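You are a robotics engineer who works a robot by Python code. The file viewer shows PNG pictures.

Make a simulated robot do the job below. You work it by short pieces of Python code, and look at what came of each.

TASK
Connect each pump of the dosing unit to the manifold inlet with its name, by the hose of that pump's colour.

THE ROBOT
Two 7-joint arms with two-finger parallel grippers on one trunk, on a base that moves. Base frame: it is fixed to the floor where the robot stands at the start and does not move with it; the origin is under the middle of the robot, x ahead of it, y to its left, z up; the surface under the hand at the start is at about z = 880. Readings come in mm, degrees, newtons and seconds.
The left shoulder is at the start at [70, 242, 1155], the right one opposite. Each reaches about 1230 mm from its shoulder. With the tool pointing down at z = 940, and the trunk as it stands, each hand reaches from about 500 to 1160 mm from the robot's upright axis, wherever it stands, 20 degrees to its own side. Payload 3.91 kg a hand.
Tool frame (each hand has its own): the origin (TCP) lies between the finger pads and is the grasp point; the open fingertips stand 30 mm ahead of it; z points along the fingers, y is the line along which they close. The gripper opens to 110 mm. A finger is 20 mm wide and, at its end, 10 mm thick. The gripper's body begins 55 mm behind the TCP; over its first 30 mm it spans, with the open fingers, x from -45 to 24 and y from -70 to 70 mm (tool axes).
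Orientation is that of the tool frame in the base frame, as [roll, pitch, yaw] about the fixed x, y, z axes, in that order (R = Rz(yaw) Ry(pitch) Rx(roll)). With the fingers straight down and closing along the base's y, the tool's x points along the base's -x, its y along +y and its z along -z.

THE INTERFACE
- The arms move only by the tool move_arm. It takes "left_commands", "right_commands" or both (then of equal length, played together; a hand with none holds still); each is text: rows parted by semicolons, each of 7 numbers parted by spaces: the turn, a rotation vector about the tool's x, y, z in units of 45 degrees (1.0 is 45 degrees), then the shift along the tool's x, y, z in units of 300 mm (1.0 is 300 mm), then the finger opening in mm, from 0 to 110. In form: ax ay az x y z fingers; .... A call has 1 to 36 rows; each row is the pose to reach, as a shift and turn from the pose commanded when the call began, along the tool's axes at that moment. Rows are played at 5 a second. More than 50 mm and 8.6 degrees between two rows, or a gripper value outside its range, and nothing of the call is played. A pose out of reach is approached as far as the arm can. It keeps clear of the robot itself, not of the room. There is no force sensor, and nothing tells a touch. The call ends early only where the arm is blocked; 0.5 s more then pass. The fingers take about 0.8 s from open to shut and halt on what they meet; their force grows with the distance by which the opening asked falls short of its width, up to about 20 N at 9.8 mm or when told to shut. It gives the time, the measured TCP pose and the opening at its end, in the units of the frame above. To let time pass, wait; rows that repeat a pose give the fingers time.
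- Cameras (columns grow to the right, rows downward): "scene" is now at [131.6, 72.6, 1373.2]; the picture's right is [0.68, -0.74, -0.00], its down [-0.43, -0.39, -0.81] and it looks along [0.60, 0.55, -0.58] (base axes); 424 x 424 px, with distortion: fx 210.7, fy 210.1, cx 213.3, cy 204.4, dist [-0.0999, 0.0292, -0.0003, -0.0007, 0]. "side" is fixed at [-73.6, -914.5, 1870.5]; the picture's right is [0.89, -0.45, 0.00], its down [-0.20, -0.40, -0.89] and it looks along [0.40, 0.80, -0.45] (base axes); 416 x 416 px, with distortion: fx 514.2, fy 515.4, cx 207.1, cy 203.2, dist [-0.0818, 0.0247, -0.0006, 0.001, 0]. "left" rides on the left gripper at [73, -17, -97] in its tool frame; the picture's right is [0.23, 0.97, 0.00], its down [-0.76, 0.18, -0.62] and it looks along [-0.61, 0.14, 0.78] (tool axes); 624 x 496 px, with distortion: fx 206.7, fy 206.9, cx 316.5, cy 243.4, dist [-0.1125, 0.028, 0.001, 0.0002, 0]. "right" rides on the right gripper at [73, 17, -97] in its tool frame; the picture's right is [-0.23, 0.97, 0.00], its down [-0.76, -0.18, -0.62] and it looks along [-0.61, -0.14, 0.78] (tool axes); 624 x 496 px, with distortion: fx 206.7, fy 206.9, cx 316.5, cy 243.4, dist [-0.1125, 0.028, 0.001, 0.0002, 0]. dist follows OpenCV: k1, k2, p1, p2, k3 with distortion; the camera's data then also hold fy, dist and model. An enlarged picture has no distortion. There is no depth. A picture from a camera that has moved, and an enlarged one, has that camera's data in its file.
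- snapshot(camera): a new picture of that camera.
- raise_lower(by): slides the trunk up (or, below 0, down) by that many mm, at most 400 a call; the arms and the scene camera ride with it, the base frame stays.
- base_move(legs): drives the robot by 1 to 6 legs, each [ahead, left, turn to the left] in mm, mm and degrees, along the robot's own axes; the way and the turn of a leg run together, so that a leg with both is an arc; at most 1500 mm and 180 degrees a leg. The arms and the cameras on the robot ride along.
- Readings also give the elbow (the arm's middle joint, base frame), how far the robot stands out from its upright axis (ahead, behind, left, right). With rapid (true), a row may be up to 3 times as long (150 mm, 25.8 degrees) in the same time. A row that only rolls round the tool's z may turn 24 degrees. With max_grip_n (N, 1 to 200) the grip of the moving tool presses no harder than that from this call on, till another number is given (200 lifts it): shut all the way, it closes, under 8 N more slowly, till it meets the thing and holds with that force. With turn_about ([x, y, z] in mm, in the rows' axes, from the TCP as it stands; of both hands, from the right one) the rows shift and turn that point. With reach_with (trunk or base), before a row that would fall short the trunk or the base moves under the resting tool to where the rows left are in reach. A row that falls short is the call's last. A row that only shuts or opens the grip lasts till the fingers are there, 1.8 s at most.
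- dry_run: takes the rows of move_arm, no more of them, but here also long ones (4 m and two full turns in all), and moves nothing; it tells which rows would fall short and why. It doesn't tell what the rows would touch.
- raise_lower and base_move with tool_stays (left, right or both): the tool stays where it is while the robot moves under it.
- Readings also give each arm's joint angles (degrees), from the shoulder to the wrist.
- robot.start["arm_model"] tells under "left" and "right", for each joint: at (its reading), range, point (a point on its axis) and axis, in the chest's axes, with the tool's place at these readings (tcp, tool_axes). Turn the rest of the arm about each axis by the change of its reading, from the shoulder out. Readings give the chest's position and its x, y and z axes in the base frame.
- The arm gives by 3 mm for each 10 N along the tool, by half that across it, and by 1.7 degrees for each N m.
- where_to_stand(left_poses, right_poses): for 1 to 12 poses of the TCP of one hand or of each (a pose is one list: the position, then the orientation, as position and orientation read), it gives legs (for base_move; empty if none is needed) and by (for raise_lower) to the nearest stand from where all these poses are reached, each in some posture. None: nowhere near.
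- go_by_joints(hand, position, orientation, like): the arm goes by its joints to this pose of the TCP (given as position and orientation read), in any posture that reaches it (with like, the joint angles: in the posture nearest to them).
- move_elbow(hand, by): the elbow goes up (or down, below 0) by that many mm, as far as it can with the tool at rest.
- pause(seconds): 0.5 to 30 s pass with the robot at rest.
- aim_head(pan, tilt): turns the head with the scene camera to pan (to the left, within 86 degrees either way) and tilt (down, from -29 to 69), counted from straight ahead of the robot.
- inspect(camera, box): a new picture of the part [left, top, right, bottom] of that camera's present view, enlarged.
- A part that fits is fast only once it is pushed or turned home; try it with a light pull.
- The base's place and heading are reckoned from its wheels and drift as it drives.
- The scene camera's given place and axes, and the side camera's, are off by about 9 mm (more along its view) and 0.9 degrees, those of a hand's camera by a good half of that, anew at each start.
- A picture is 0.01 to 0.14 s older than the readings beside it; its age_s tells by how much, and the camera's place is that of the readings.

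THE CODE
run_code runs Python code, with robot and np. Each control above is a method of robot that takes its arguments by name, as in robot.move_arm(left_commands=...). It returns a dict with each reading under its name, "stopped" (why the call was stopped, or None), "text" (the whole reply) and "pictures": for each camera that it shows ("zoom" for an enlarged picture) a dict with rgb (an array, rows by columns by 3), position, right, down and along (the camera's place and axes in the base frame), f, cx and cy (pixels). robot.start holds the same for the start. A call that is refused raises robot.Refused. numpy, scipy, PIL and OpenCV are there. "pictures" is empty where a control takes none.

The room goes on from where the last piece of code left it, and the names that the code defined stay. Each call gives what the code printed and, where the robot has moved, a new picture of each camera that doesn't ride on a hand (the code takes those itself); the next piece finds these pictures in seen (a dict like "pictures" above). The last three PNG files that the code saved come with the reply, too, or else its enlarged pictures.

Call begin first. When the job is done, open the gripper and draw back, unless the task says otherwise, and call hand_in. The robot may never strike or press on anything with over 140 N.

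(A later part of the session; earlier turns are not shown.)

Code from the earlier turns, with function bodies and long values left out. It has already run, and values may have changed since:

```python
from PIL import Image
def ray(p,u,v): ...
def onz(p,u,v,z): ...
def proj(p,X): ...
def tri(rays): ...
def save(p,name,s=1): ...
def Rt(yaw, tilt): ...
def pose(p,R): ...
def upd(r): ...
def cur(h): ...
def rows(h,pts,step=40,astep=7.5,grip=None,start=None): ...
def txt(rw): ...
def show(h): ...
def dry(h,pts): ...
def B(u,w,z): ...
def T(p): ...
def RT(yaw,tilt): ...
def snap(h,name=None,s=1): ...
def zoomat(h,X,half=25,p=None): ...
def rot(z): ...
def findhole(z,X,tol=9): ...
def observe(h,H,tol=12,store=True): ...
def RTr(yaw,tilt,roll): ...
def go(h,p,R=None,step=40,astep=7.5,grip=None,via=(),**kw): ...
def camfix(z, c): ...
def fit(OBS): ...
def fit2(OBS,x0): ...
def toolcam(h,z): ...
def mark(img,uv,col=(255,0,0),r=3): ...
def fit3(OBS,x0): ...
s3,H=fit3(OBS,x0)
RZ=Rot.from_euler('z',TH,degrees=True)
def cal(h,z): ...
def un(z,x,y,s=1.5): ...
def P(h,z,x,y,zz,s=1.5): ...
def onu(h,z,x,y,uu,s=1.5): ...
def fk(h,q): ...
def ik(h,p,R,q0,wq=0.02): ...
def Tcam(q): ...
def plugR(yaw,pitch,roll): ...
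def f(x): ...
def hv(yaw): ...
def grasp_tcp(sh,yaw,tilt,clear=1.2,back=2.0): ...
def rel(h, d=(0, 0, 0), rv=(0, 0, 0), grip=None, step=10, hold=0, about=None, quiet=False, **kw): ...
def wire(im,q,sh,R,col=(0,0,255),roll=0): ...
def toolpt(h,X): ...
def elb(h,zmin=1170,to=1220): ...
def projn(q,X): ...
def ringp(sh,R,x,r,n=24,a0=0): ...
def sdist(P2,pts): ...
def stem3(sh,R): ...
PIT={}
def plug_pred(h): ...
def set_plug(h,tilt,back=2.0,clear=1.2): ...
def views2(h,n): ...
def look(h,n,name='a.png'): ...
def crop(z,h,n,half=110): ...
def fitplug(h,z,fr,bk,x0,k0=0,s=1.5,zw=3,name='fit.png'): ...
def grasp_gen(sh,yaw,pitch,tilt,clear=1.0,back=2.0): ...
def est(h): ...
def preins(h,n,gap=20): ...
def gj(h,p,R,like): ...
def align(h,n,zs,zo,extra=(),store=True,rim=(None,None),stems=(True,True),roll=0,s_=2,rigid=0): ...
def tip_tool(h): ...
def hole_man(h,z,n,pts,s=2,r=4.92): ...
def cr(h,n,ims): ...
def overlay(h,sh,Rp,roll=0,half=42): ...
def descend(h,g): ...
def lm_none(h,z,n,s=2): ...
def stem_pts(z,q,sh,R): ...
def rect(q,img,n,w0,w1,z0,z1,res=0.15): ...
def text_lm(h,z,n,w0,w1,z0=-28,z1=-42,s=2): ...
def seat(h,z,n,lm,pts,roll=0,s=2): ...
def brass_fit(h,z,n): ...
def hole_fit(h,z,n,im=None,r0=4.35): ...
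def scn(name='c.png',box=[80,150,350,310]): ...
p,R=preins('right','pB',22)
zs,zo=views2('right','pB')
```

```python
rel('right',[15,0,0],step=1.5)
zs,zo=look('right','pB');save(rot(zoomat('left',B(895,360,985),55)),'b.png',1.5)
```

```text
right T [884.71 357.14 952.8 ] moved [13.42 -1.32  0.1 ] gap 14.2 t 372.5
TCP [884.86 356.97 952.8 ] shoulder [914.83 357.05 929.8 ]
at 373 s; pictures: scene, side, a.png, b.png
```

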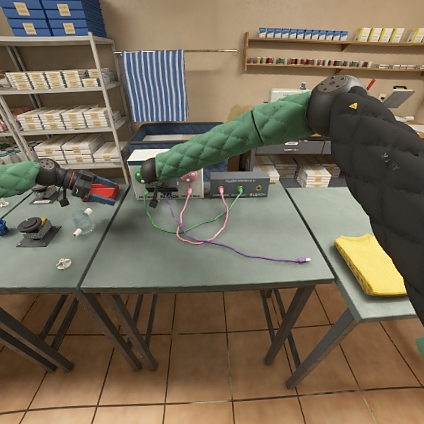

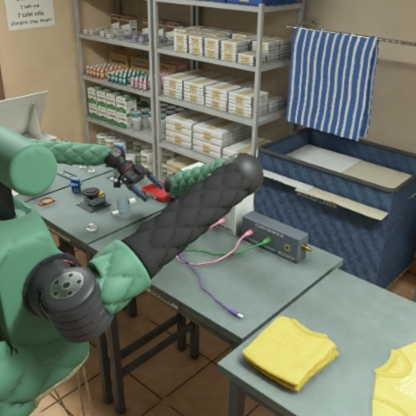

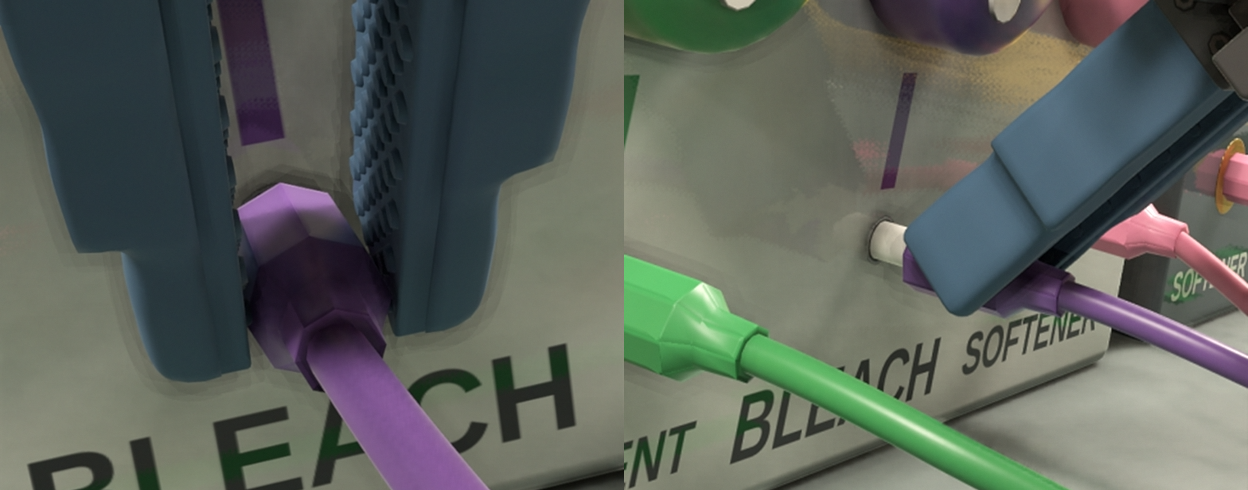

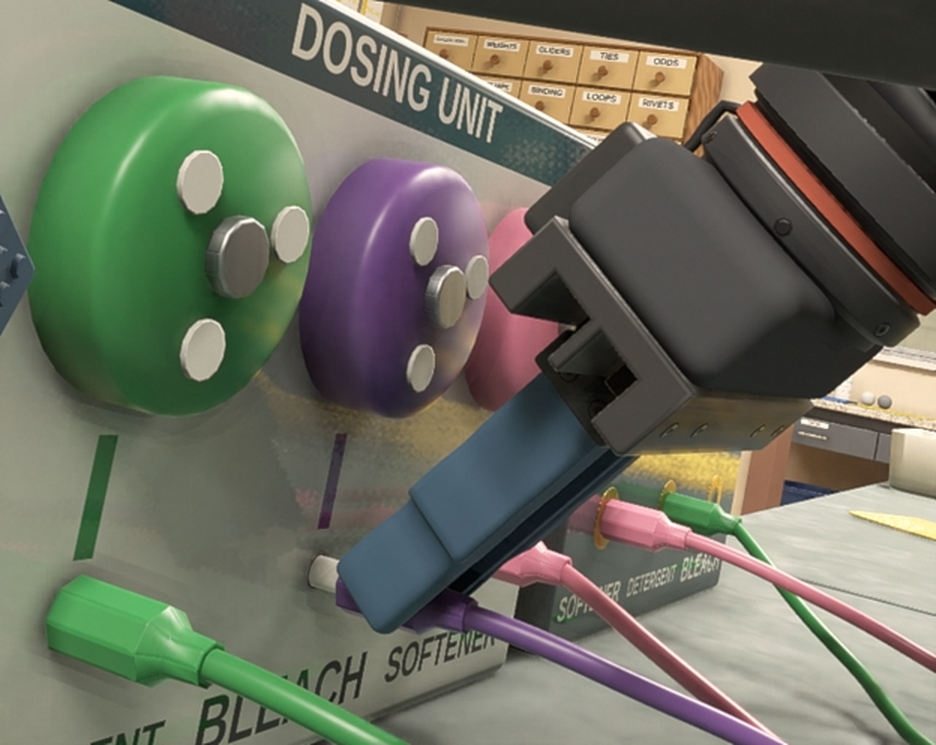

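```python
ims=[]
rel('right',[13,0,0],step=1.5,hold=3);cr('right','pB',ims)
rel('right',[3,0,0],step=1,hold=3);cr('right','pB',ims)
rel('right',[-9.5,0,0],step=1.5,hold=3);cr('right','pB',ims)
save(np.hstack(ims),'b.png')
```

```text
right T [894.98 359.6  953.  ] moved [10.13  2.63  0.2 ] gap 14.2 t 375.5
TCP [894.98 359.6  953.  ] shoulder [924.91 359.61 929.95]
right T [895.95 359.34 953.3 ] moved [ 0.97 -0.27  0.3 ] gap 14.2 t 377.3
TCP [896.18 359.36 953.3 ] shoulder [925.98 359.35 930.09]
right T [897.54 358.72 951.4 ] moved [ 1.36 -0.63 -1.9 ] gap 14.3 t 379.9
TCP [897.5  358.63 951.4 ] shoulder [927.75 358.82 928.77]
at 380 s; pictures: scene, side, a.png, b.png
```

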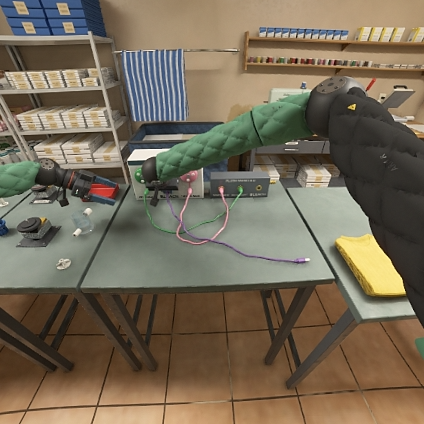

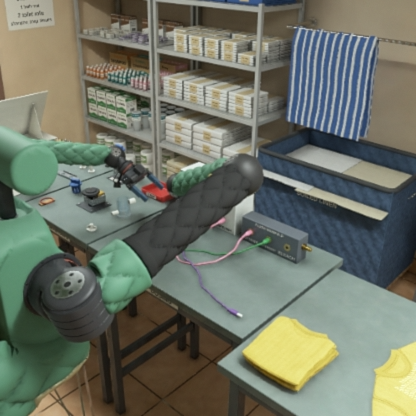

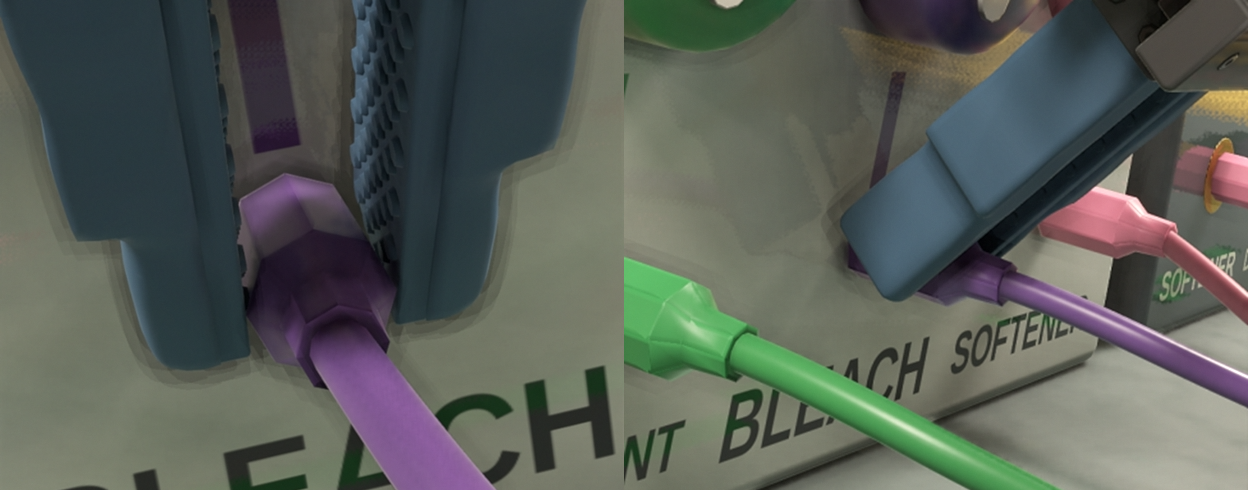

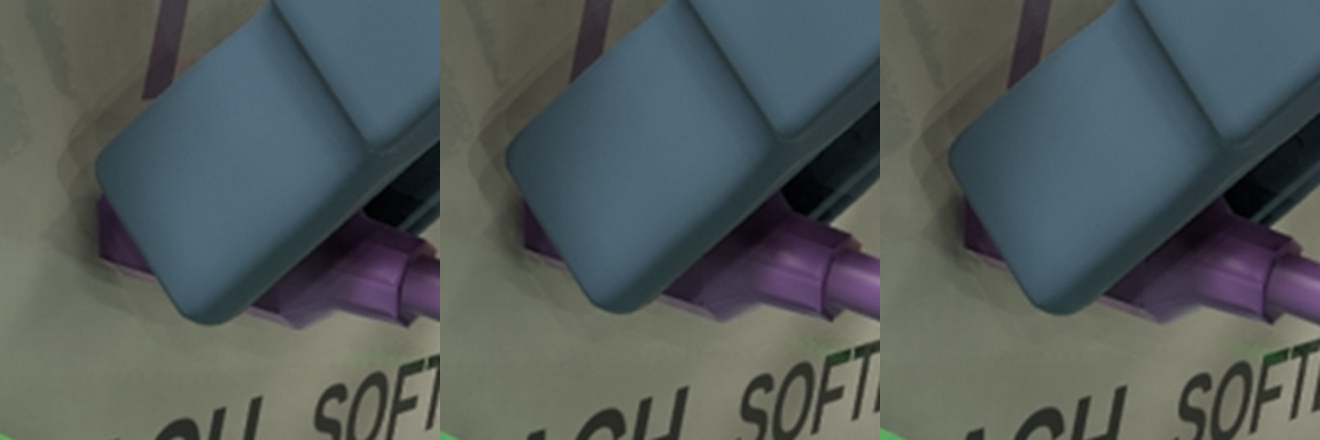

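```python
rel('right',[2,0,0],step=2)
rel('right',grip=32,hold=3)
rel('right',[-38,0,45],step=10)
upd(robot.pause(seconds=0.5))
zo=zoomat('left',H['pB']-B(12,0,0),30);save(rot(zo),'a.png',2)
go('left',B(760,600,1100),RT(-45,40),grip=36,step=25);elb('left')
go('right',B(740,150,1080),RT(0,30),grip=36,step=30);elb('right')
sc=scn('c.png')
```

```text
right T [897.5  358.63 951.4 ] moved [0. 0. 0.] gap 14.3 t 380.8
right T [893.54 357.8  951.6 ] moved [-3.96 -0.83  0.2 ] gap 31.5 t 382.2
right T [855.21 358.76 995.6 ] moved [-38.32   0.96  44.  ] gap 31.5 t 383.7
left T [ 760.09  598.13 1103.  ] err [ 0.09 -1.87  3.  ] gap 35.8 j [ 126.   76. -121.  114.  105.  -50.  -10.] t 386.3
elbow [ 243.  955. 1250.] [ 126.   76. -121.  114.  105.  -50.  -10.]
right T [ 739.95  150.81 1084.1 ] err [-0.05  0.81  4.1 ] gap 35.6 j [ 123.   30. -119.  118.   79.  -64.   88.] t 388.6
elbow [ 473. -296. 1423.] [ 123.   30. -119.  118.   79.  -64.   88.]
at 389 s; pictures: scene, side, a.png, c.png
```

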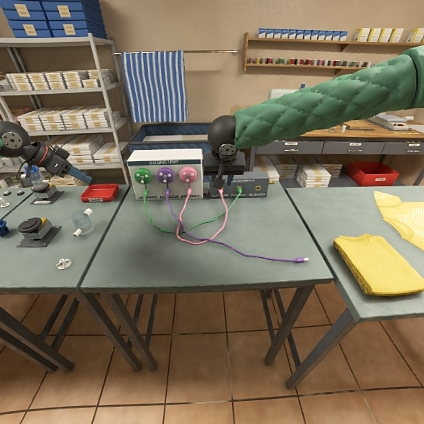

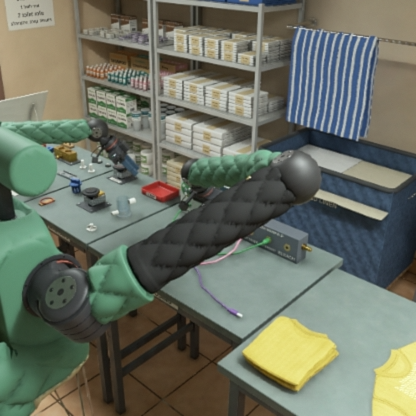

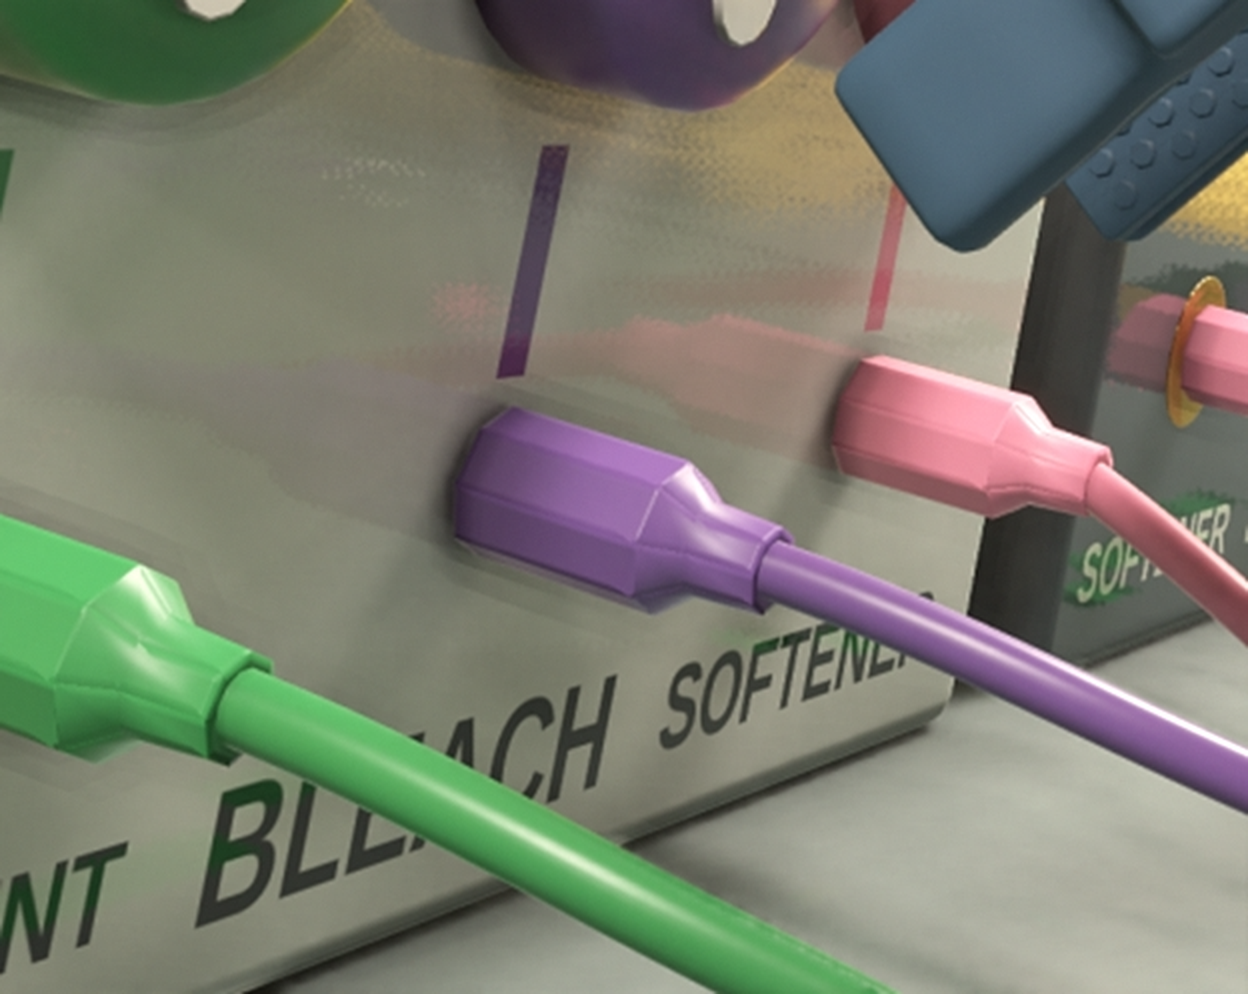

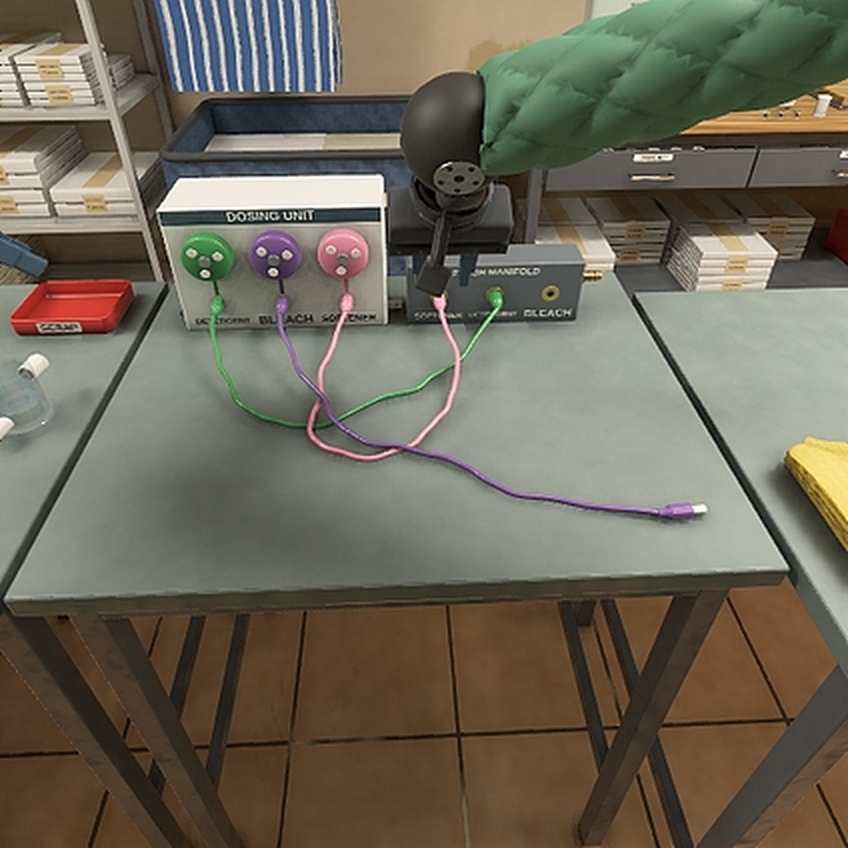

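```python
seat('left',zo,'pB',{(0.8,2.65,10.9):(497,378),(0.8,-2.65,10.9):(523,375)},[(0,2,(514,407)),(0,1,(481,431)),(0,0,(456,487)),(0,7,(455,536)),(-22,2,(691,461)),(-22,1,(659,485)),(-22,0,(636,540)),(-22,7,(633,592)),(-22,6,(655,612))])
seat('left',zo,'pS',{(0.8,2.65,10.9):(865,330),(0.8,-2.65,10.9):(882,329)},[(0,2,(865,358)),(0,1,(841,400)),(0,0,(832,445)),(0,7,(840,472)),(-22,2,(1011,403)),(-22,1,(993,447)),(-22,0,(987,492)),(-22,7,(996,517))],roll=-25)
X=T(onz(sc,690/2,510/2,888));X2=T(onz(sc,662/2,513/2,888));print(X,X2)
dry('right',[(B(660,0,1050),RT(-45,25)),(B(590,-30,960),RT(-85,25))])
go('right',B(660,0,1050),RT(-45,25),step=25);elb('right')
go('right',B(X[0]-2,X[1]+28,955),RT(-85,25),step=20);elb('right')
upd(robot.pause(seconds=0.7));est('right')
z=zoomat('right',B(*X)+B(0,10,0),55);save(rot(z),'a.png',1.5)
```

```text
left landmark shift mm [1.11 0.24]
pB gap to face 0.84 yaw pitch roll dz [-0.46  0.    3.57 -0.14] res 0.72
left landmark shift mm [1.   0.49]
pS gap to face 0.63 yaw pitch roll dz [  0.15   1.19 -29.11   0.36] res 0.85
[568.57 -84.58 888.  ] [565.56 -55.12 888.  ]
every row is in reach
right T [ 660.94   -1.78 1046.2 ] err [ 0.94 -1.78 -3.8 ] gap 35.6 j [ 127.   40. -126.  126.   85.  -79.  124.] t 390.4
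elbow [ 420. -374. 1415.] [ 127.   40. -126.  126.   85.  -79.  124.]
right T [567.34 -53.57 956.7 ] err [0.77 3.01 1.7 ] gap 35.6 j [ 117.   46. -125.  132.   87.  -90.  165.] t 393.1
elbow [ 422. -421. 1326.] [ 117.   46. -125.  132.   87.  -90.  165.]
read [567.28 -53.44 956.8 ] cam [569.37 -52.79 957.11]
at 394 s; pictures: scene, side, a.png
```

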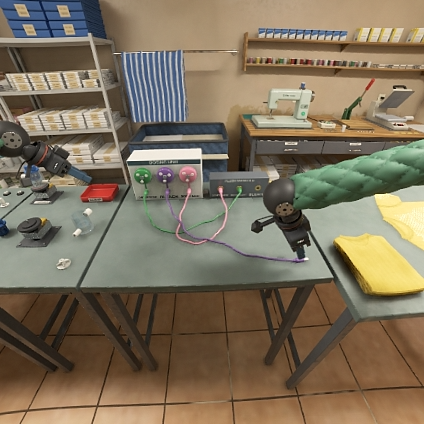

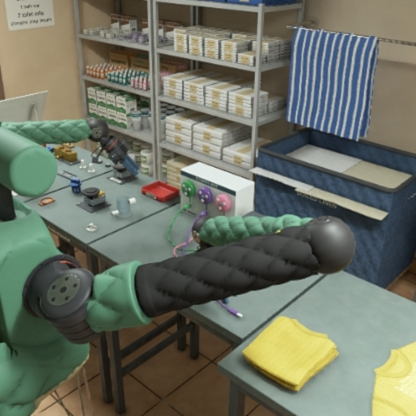

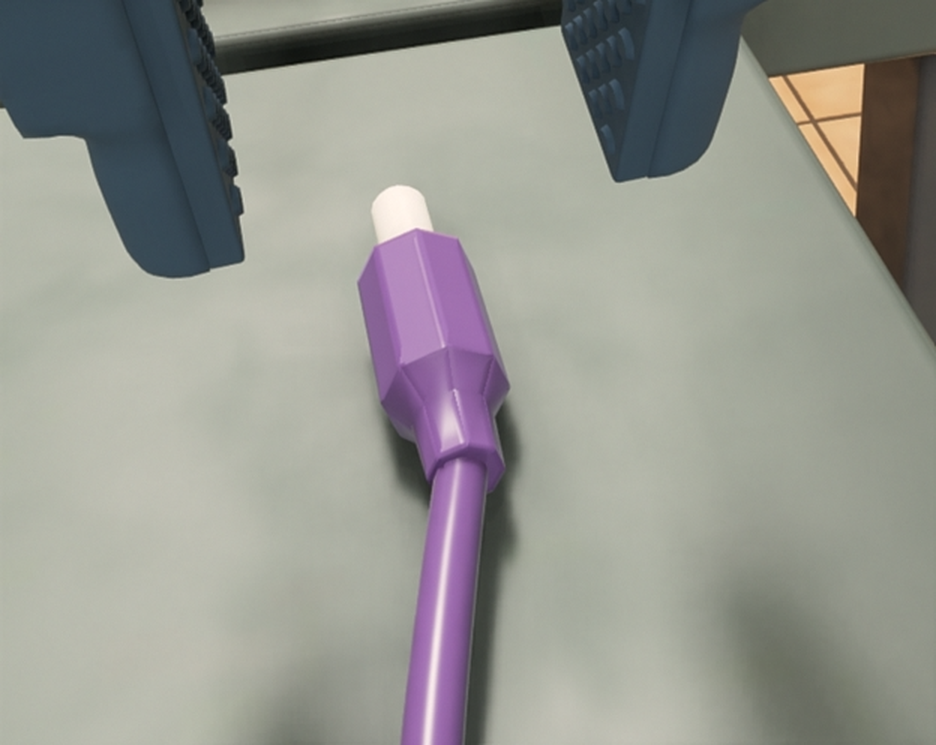

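```python
pg=fitplug('right',z,[(358,282),(376,246),(416,228),(458,238)],[(381,402),(401,364),(447,346),(492,354),(510,386)],[570,-85,888,-85,0,0])
g,Rg,PIT['right']=grasp_gen(np.r_[pg[:2],888],pg[3],0,25,back=1.8);print(g)
dry('right',[(B(*(g+[0,0,22])),RZ*Rg),(B(*g),RZ*Rg)])
go('right',B(*(g+[0,0,22])),RZ*Rg,step=12);upd(robot.pause(seconds=0.5))
z=overlay('right',pg[:3],plugR(pg[3],0,0),roll=pg[5])
```

```text
plug [572.14 -91.83 887.79 -86.52  -0.29   6.8 ] res 0.5622881342621455
[570.71 -68.33 912.42]
every row is in reach
right T [572.2  -69.59 934.1 ] err [ 1.49 -1.25 -0.32] gap 35.6 j [ 114.   47. -125.  132.   84.  -91.  165.] t 394.9
at 395 s; pictures: scene, side, fit.png, a.png
```

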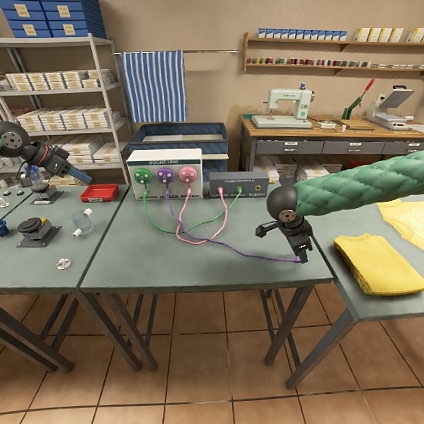

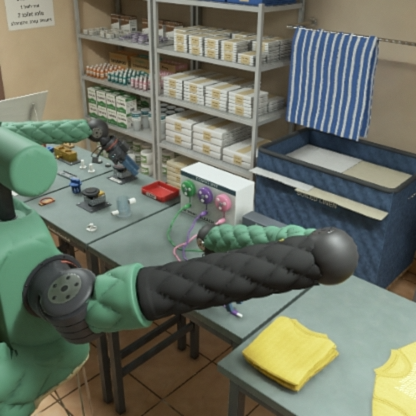

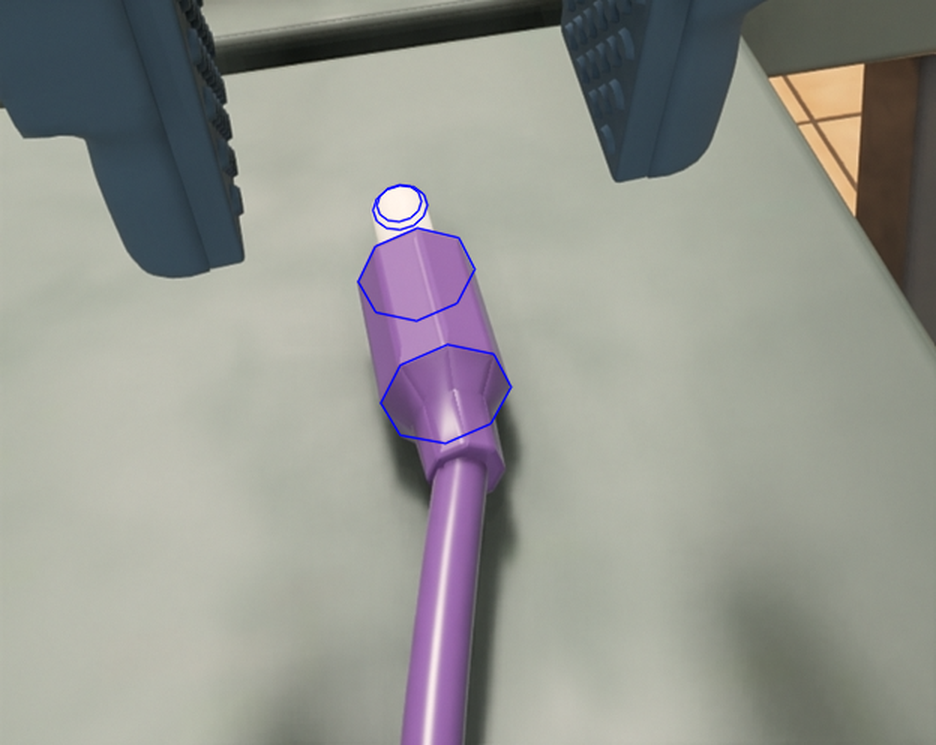

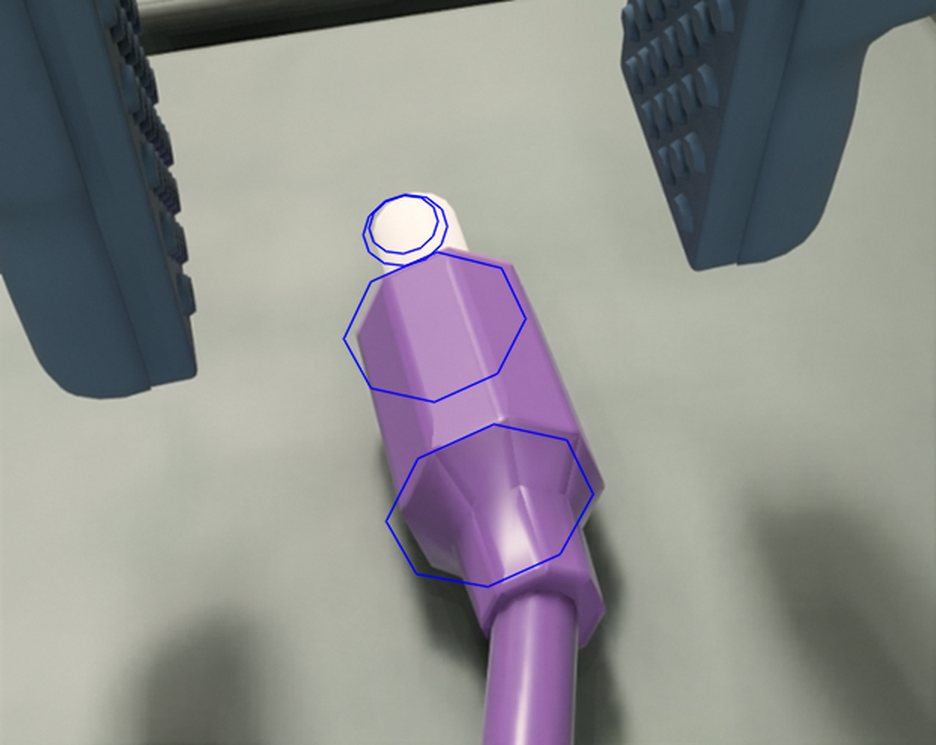

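```python
descend('right',g+[-1,0,0])
rel('right',grip=0,hold=5);est('right')
rel('right',[5,8,40],step=8)
p,R=preins('right','mB',21);print(T(p))
go('right',B(720,-40,975),RT(-45,25),step=15,astep=5);elb('right')
go('right',p,R,via=[(B(820,-25,965),RT(-8,25))],step=12,astep=5);elb('right')
go('left',B(770,330,1070),RT(-55,45),grip=110,step=30);elb('left')
go('left',B(798,175,1005),RT(-73,57),step=20);elb('left')
zs,zo=views2('right','mB');save(rot(zs),'a.png',2);save(rot(zo),'b.png',2)
```

```text
read [572.07 -69.65 933.8 ] cam [571.7  -69.94 934.16]
right T [566.35 -68.62 917.2 ] moved [ -5.71   1.03 -16.6 ] gap 35.6 t 396.4
read [566.57 -68.6  917.2 ] cam [567.17 -68.63 917.18]
right T [568.53 -67.42 913.7 ] moved [ 1.95  1.18 -3.5 ] gap 35.6 t 397.6
read [568.4  -67.48 913.8 ] cam [569.62 -68.16 913.93]
left over [ 0.7  -0.51 -1.45]
right T [569.5  -68.23 913.9 ] moved [ 1.1  -0.75  0.1 ] gap 14.5 t 399.9
read [569.5  -68.23 913.9 ] cam [572.52 -67.59 913.9 ]
right T [575.63 -59.02 952.2 ] moved [ 6.13  9.21 38.3 ] gap 14.5 t 401.6
[863.22 -20.83 954.14]
right T [719.3  -39.73 974.9 ] err [-0.7   0.27 -0.1 ] gap 14.5 j [ 115.   44. -122.  120.   75.  -80.  119.] t 404.2
elbow [ 439. -404. 1326.] [ 115.   44. -122.  120.   75.  -80.  119.]
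right T [862.13 -22.05 957.6 ] err [-1.09 -1.22  3.46] gap 14.5 j [ 110.   41. -121.  103.   77.  -57.   65.] t 407.2
elbow [ 466. -389. 1297.] [ 110.   41. -121.  103.   77.  -57.   65.]
left T [ 770.95  327.59 1070.4 ] err [ 0.95 -2.41  0.4 ] gap 109.7 j [ 119.   53. -121.  118.   94.  -31.   11.] t 410.3
elbow [ 413.  841. 1327.] [ 119.   53. -121.  118.   94.  -31.   11.]
left T [ 795.95  175.94 1003.  ] err [-2.05  0.94 -2.  ] gap 109.7 j [ 100.   42. -109.  109.  107.  -20.  -16.] t 413.2
elbow [ 516.  762. 1233.] [ 100.   42. -109.  109.  107.  -20.  -16.]
at 414 s; pictures: scene, side, a.png, b.png
```

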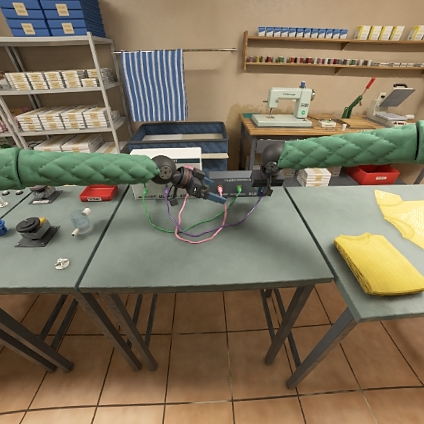

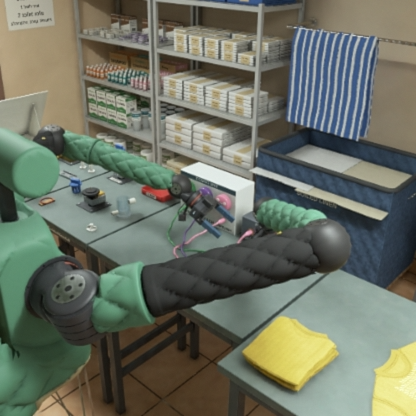

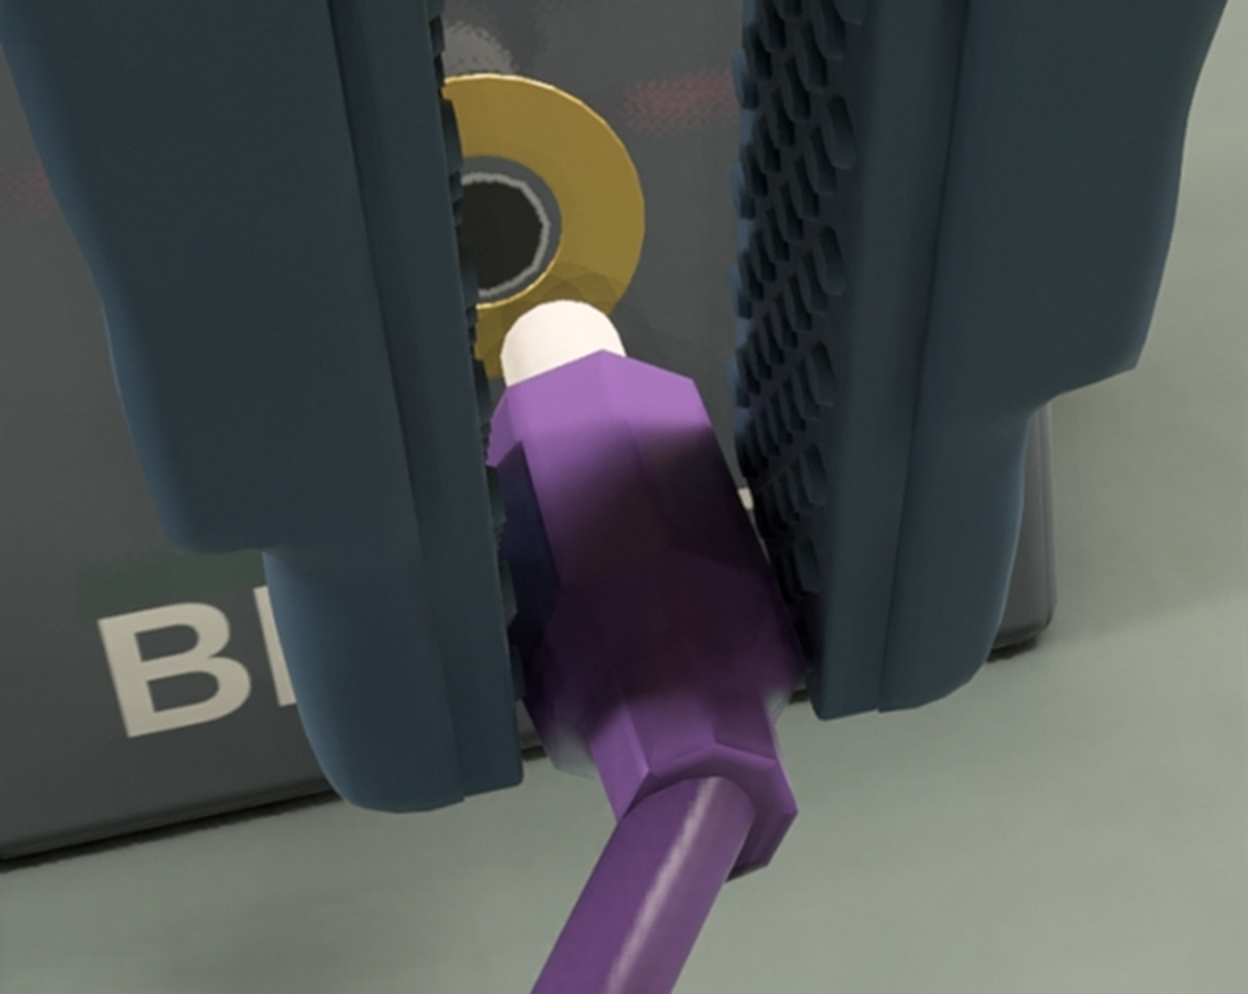

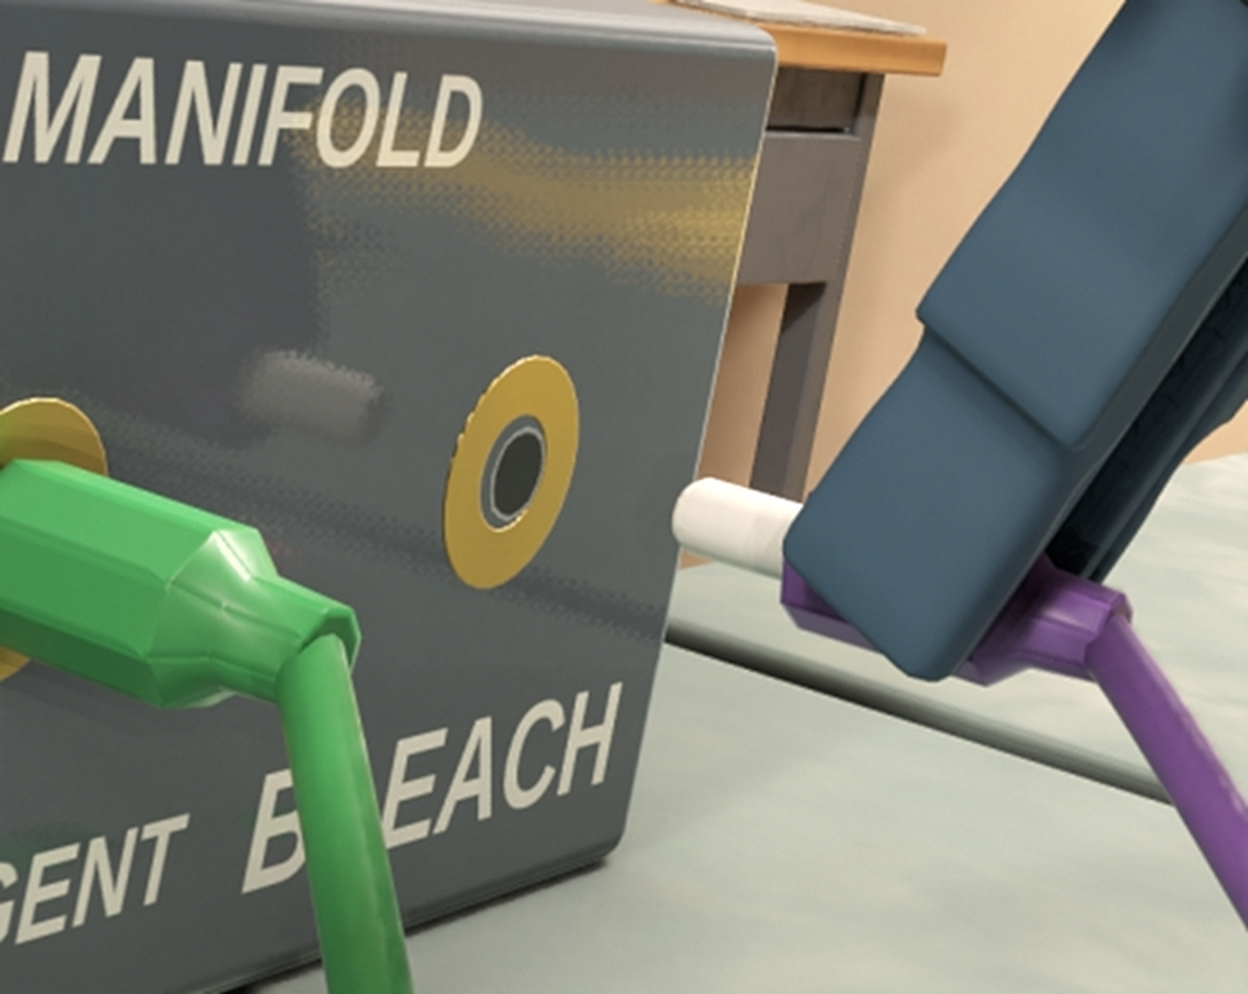

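```python
MAN={id(zo):[(798,504),(755,491),(708,477),(687,486),(674,508),(672,532),(684,549),(735,563),(778,577)]}
d,an=align('right','mB',zs,zo,roll=6.8,rim=([(462,175),(480,172),(514,177),(540,197),(551,228),(543,259),(524,286),(494,300)],None),extra=[(0,0,1,(509,387)),(0,0,2,(603,349)),(0,0,3,(692,381)),(0,-22,4,(808,668)),(0,-22,7,(551,760)),(1,0,7,(781,601)),(1,0,6,(800,627)),(1,-22,6,(986,685))])
Image.open('fit.png').save('a.png')
assert abs(d[1])<4 and abs(d[2])<4
MAN={}
rel('right',[d[0]-7.5,d[1],d[2]],step=3)
zs,zo=views2('right','mB')
d,an=align('right','mB',zs,zo,roll=6.8,rigid=2,store=False)
```

```text
right hole manual shift mm [-0.65  0.89] res 1.29
left brass n 96 inl 96 shift mm [-0.83  0.21] r 12.45
tip to hole [20.08  2.27 -0.76] yaw,pitch,roll [-0.58 -0.28  3.28] pred diff [ 1.35  0.73 -1.26] pred ang 0.09 0.1
PIT [-11.15   0.1   32.95]
right T [876.29 -18.4  955.8 ] moved [13.55  5.39 -0.4 ] gap 14.5 t 415.8
right brass n 43 inl 38 shift mm [ 0.18 -0.1 ] r 12.41
left brass n 89 inl 88 shift mm [-0.74  0.16] r 12.43
tip to hole [ 7.05 -1.   -0.18] yaw,pitch,roll [-0.49 -0.05  3.34] pred diff [ 1.6  -1.03 -0.87] pred ang -0.41 -0.41
at 416 s; pictures: scene, side, a.png, fit.png
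```

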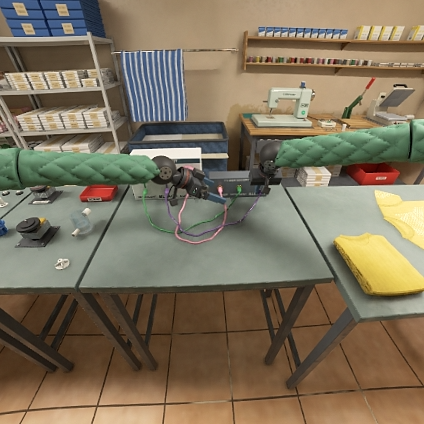

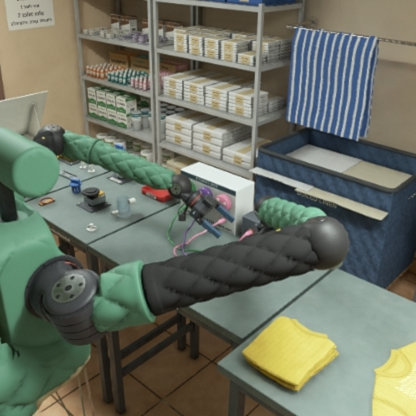

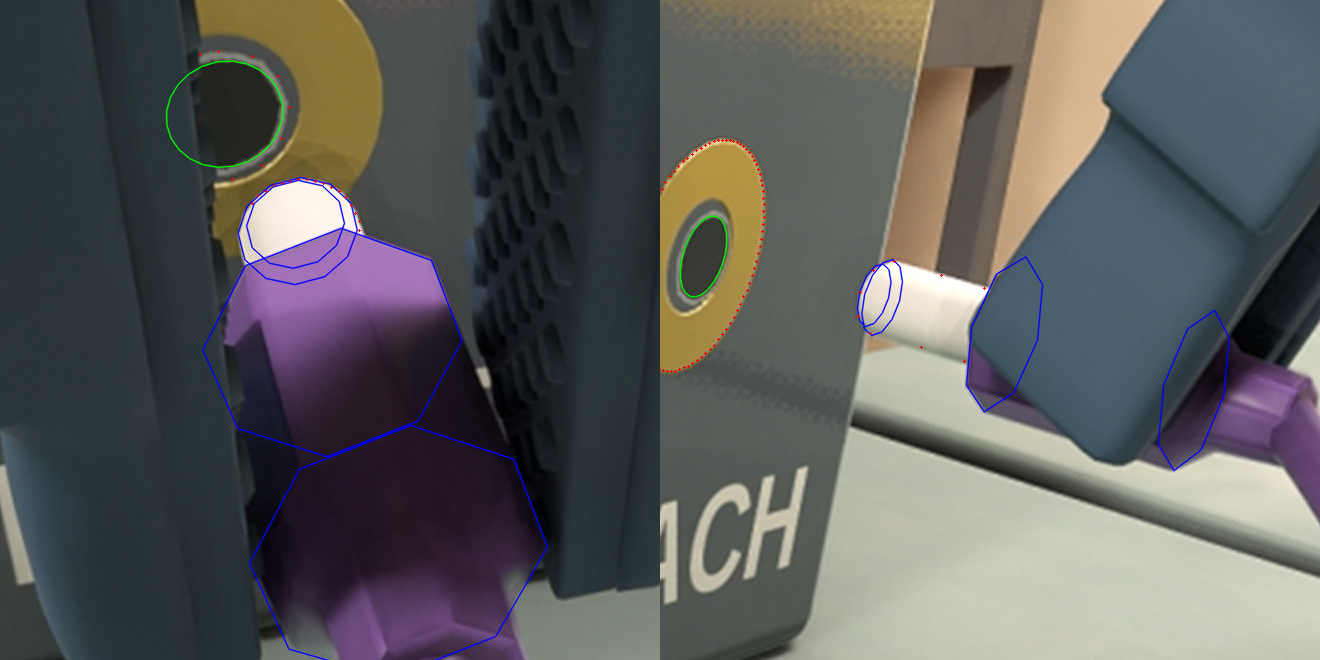

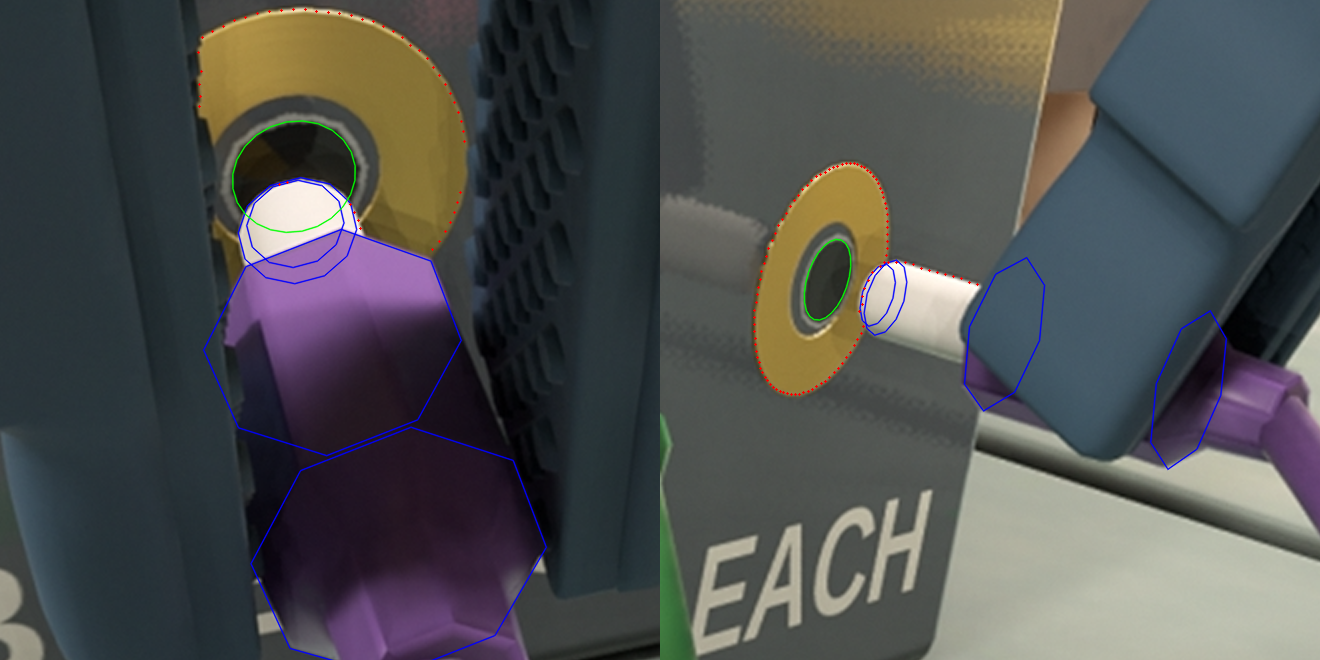

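```python
rel('right',[5,-1.1,-0.2],step=2)
zs,zo=look('right','mB');save(np.hstack([crop(zs,'right','mB'),crop(zo,'left','mB')]),'b.png',1.4)
```

```text
right T [879.63 -20.87 954.7 ] moved [ 4.59 -1.99 -1.2 ] gap 14.5 t 417.3
TCP [879.63 -20.87 954.8 ] shoulder [903.7  -20.65 929.69]
at 418 s; pictures: scene, side, a.png, b.png
```

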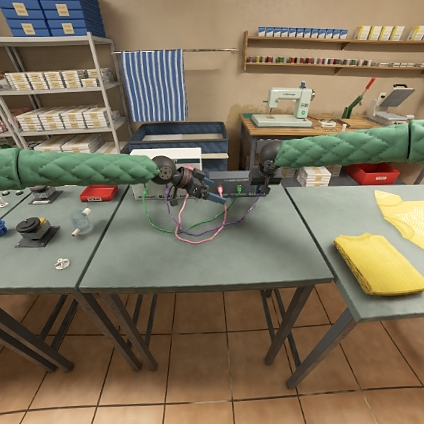

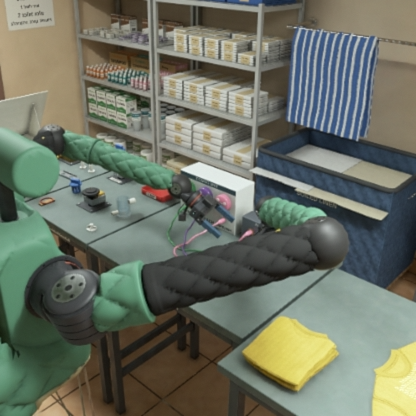

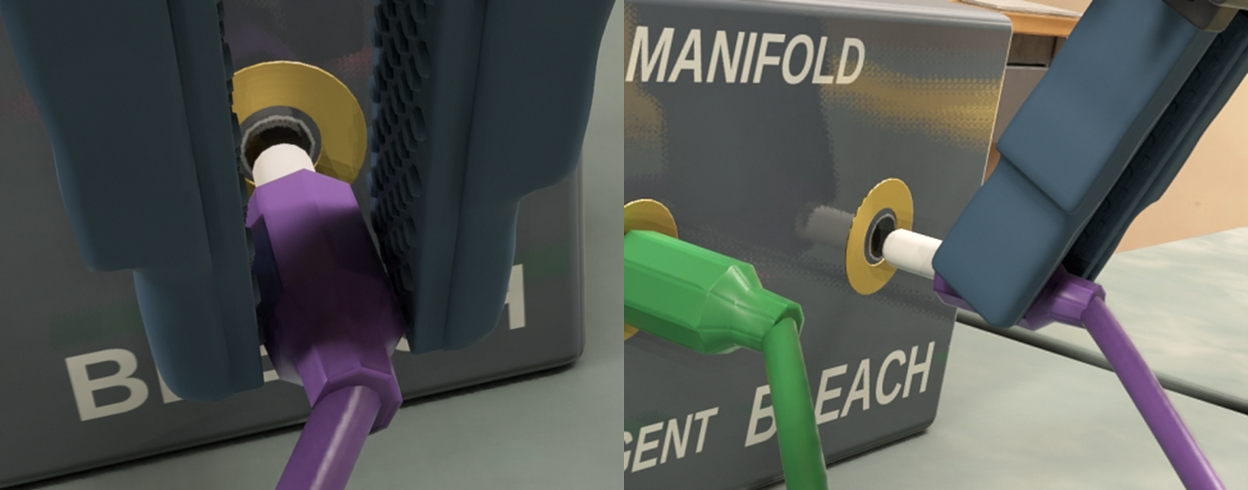

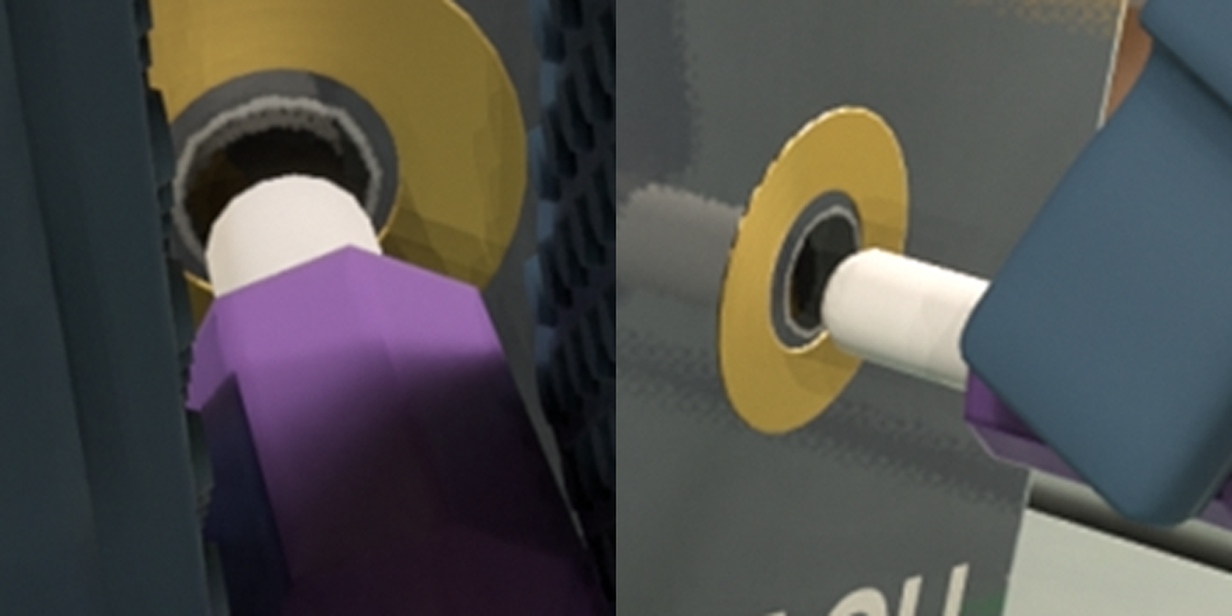

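```python
d,an=align('right','mB',zs,zo,roll=6.8,rigid=2,store=False)
assert abs(d[1])<1.5 and abs(d[2])<1.5
rel('right',[1,0.7*d[1],0.7*d[2]],step=2)
rel('right',[10,0,0],step=1.5)
zs,zo=look('right','mB')
```

```text
right brass n 40 inl 36 shift mm [-0.16  0.87] r 12.36
left brass n 84 inl 84 shift mm [-0.76  0.15] r 12.45
tip to hole [ 2.79 -0.04  1.36] yaw,pitch,roll [-0.42 -0.19  3.29] pred diff [ 1.26 -0.02 -1.27] pred ang -0.41 -0.41
right T [881.59 -20.23 955.6 ] moved [1.96 0.64 0.8 ] gap 14.5 t 418.2
right T [889.76 -21.56 955.5 ] moved [ 8.17 -1.33 -0.1 ] gap 14.5 t 420.0
TCP [889.76 -21.56 955.5 ] shoulder [913.7  -21.58 930.26]
at 421 s; pictures: scene, side, fit.png, a.png
```

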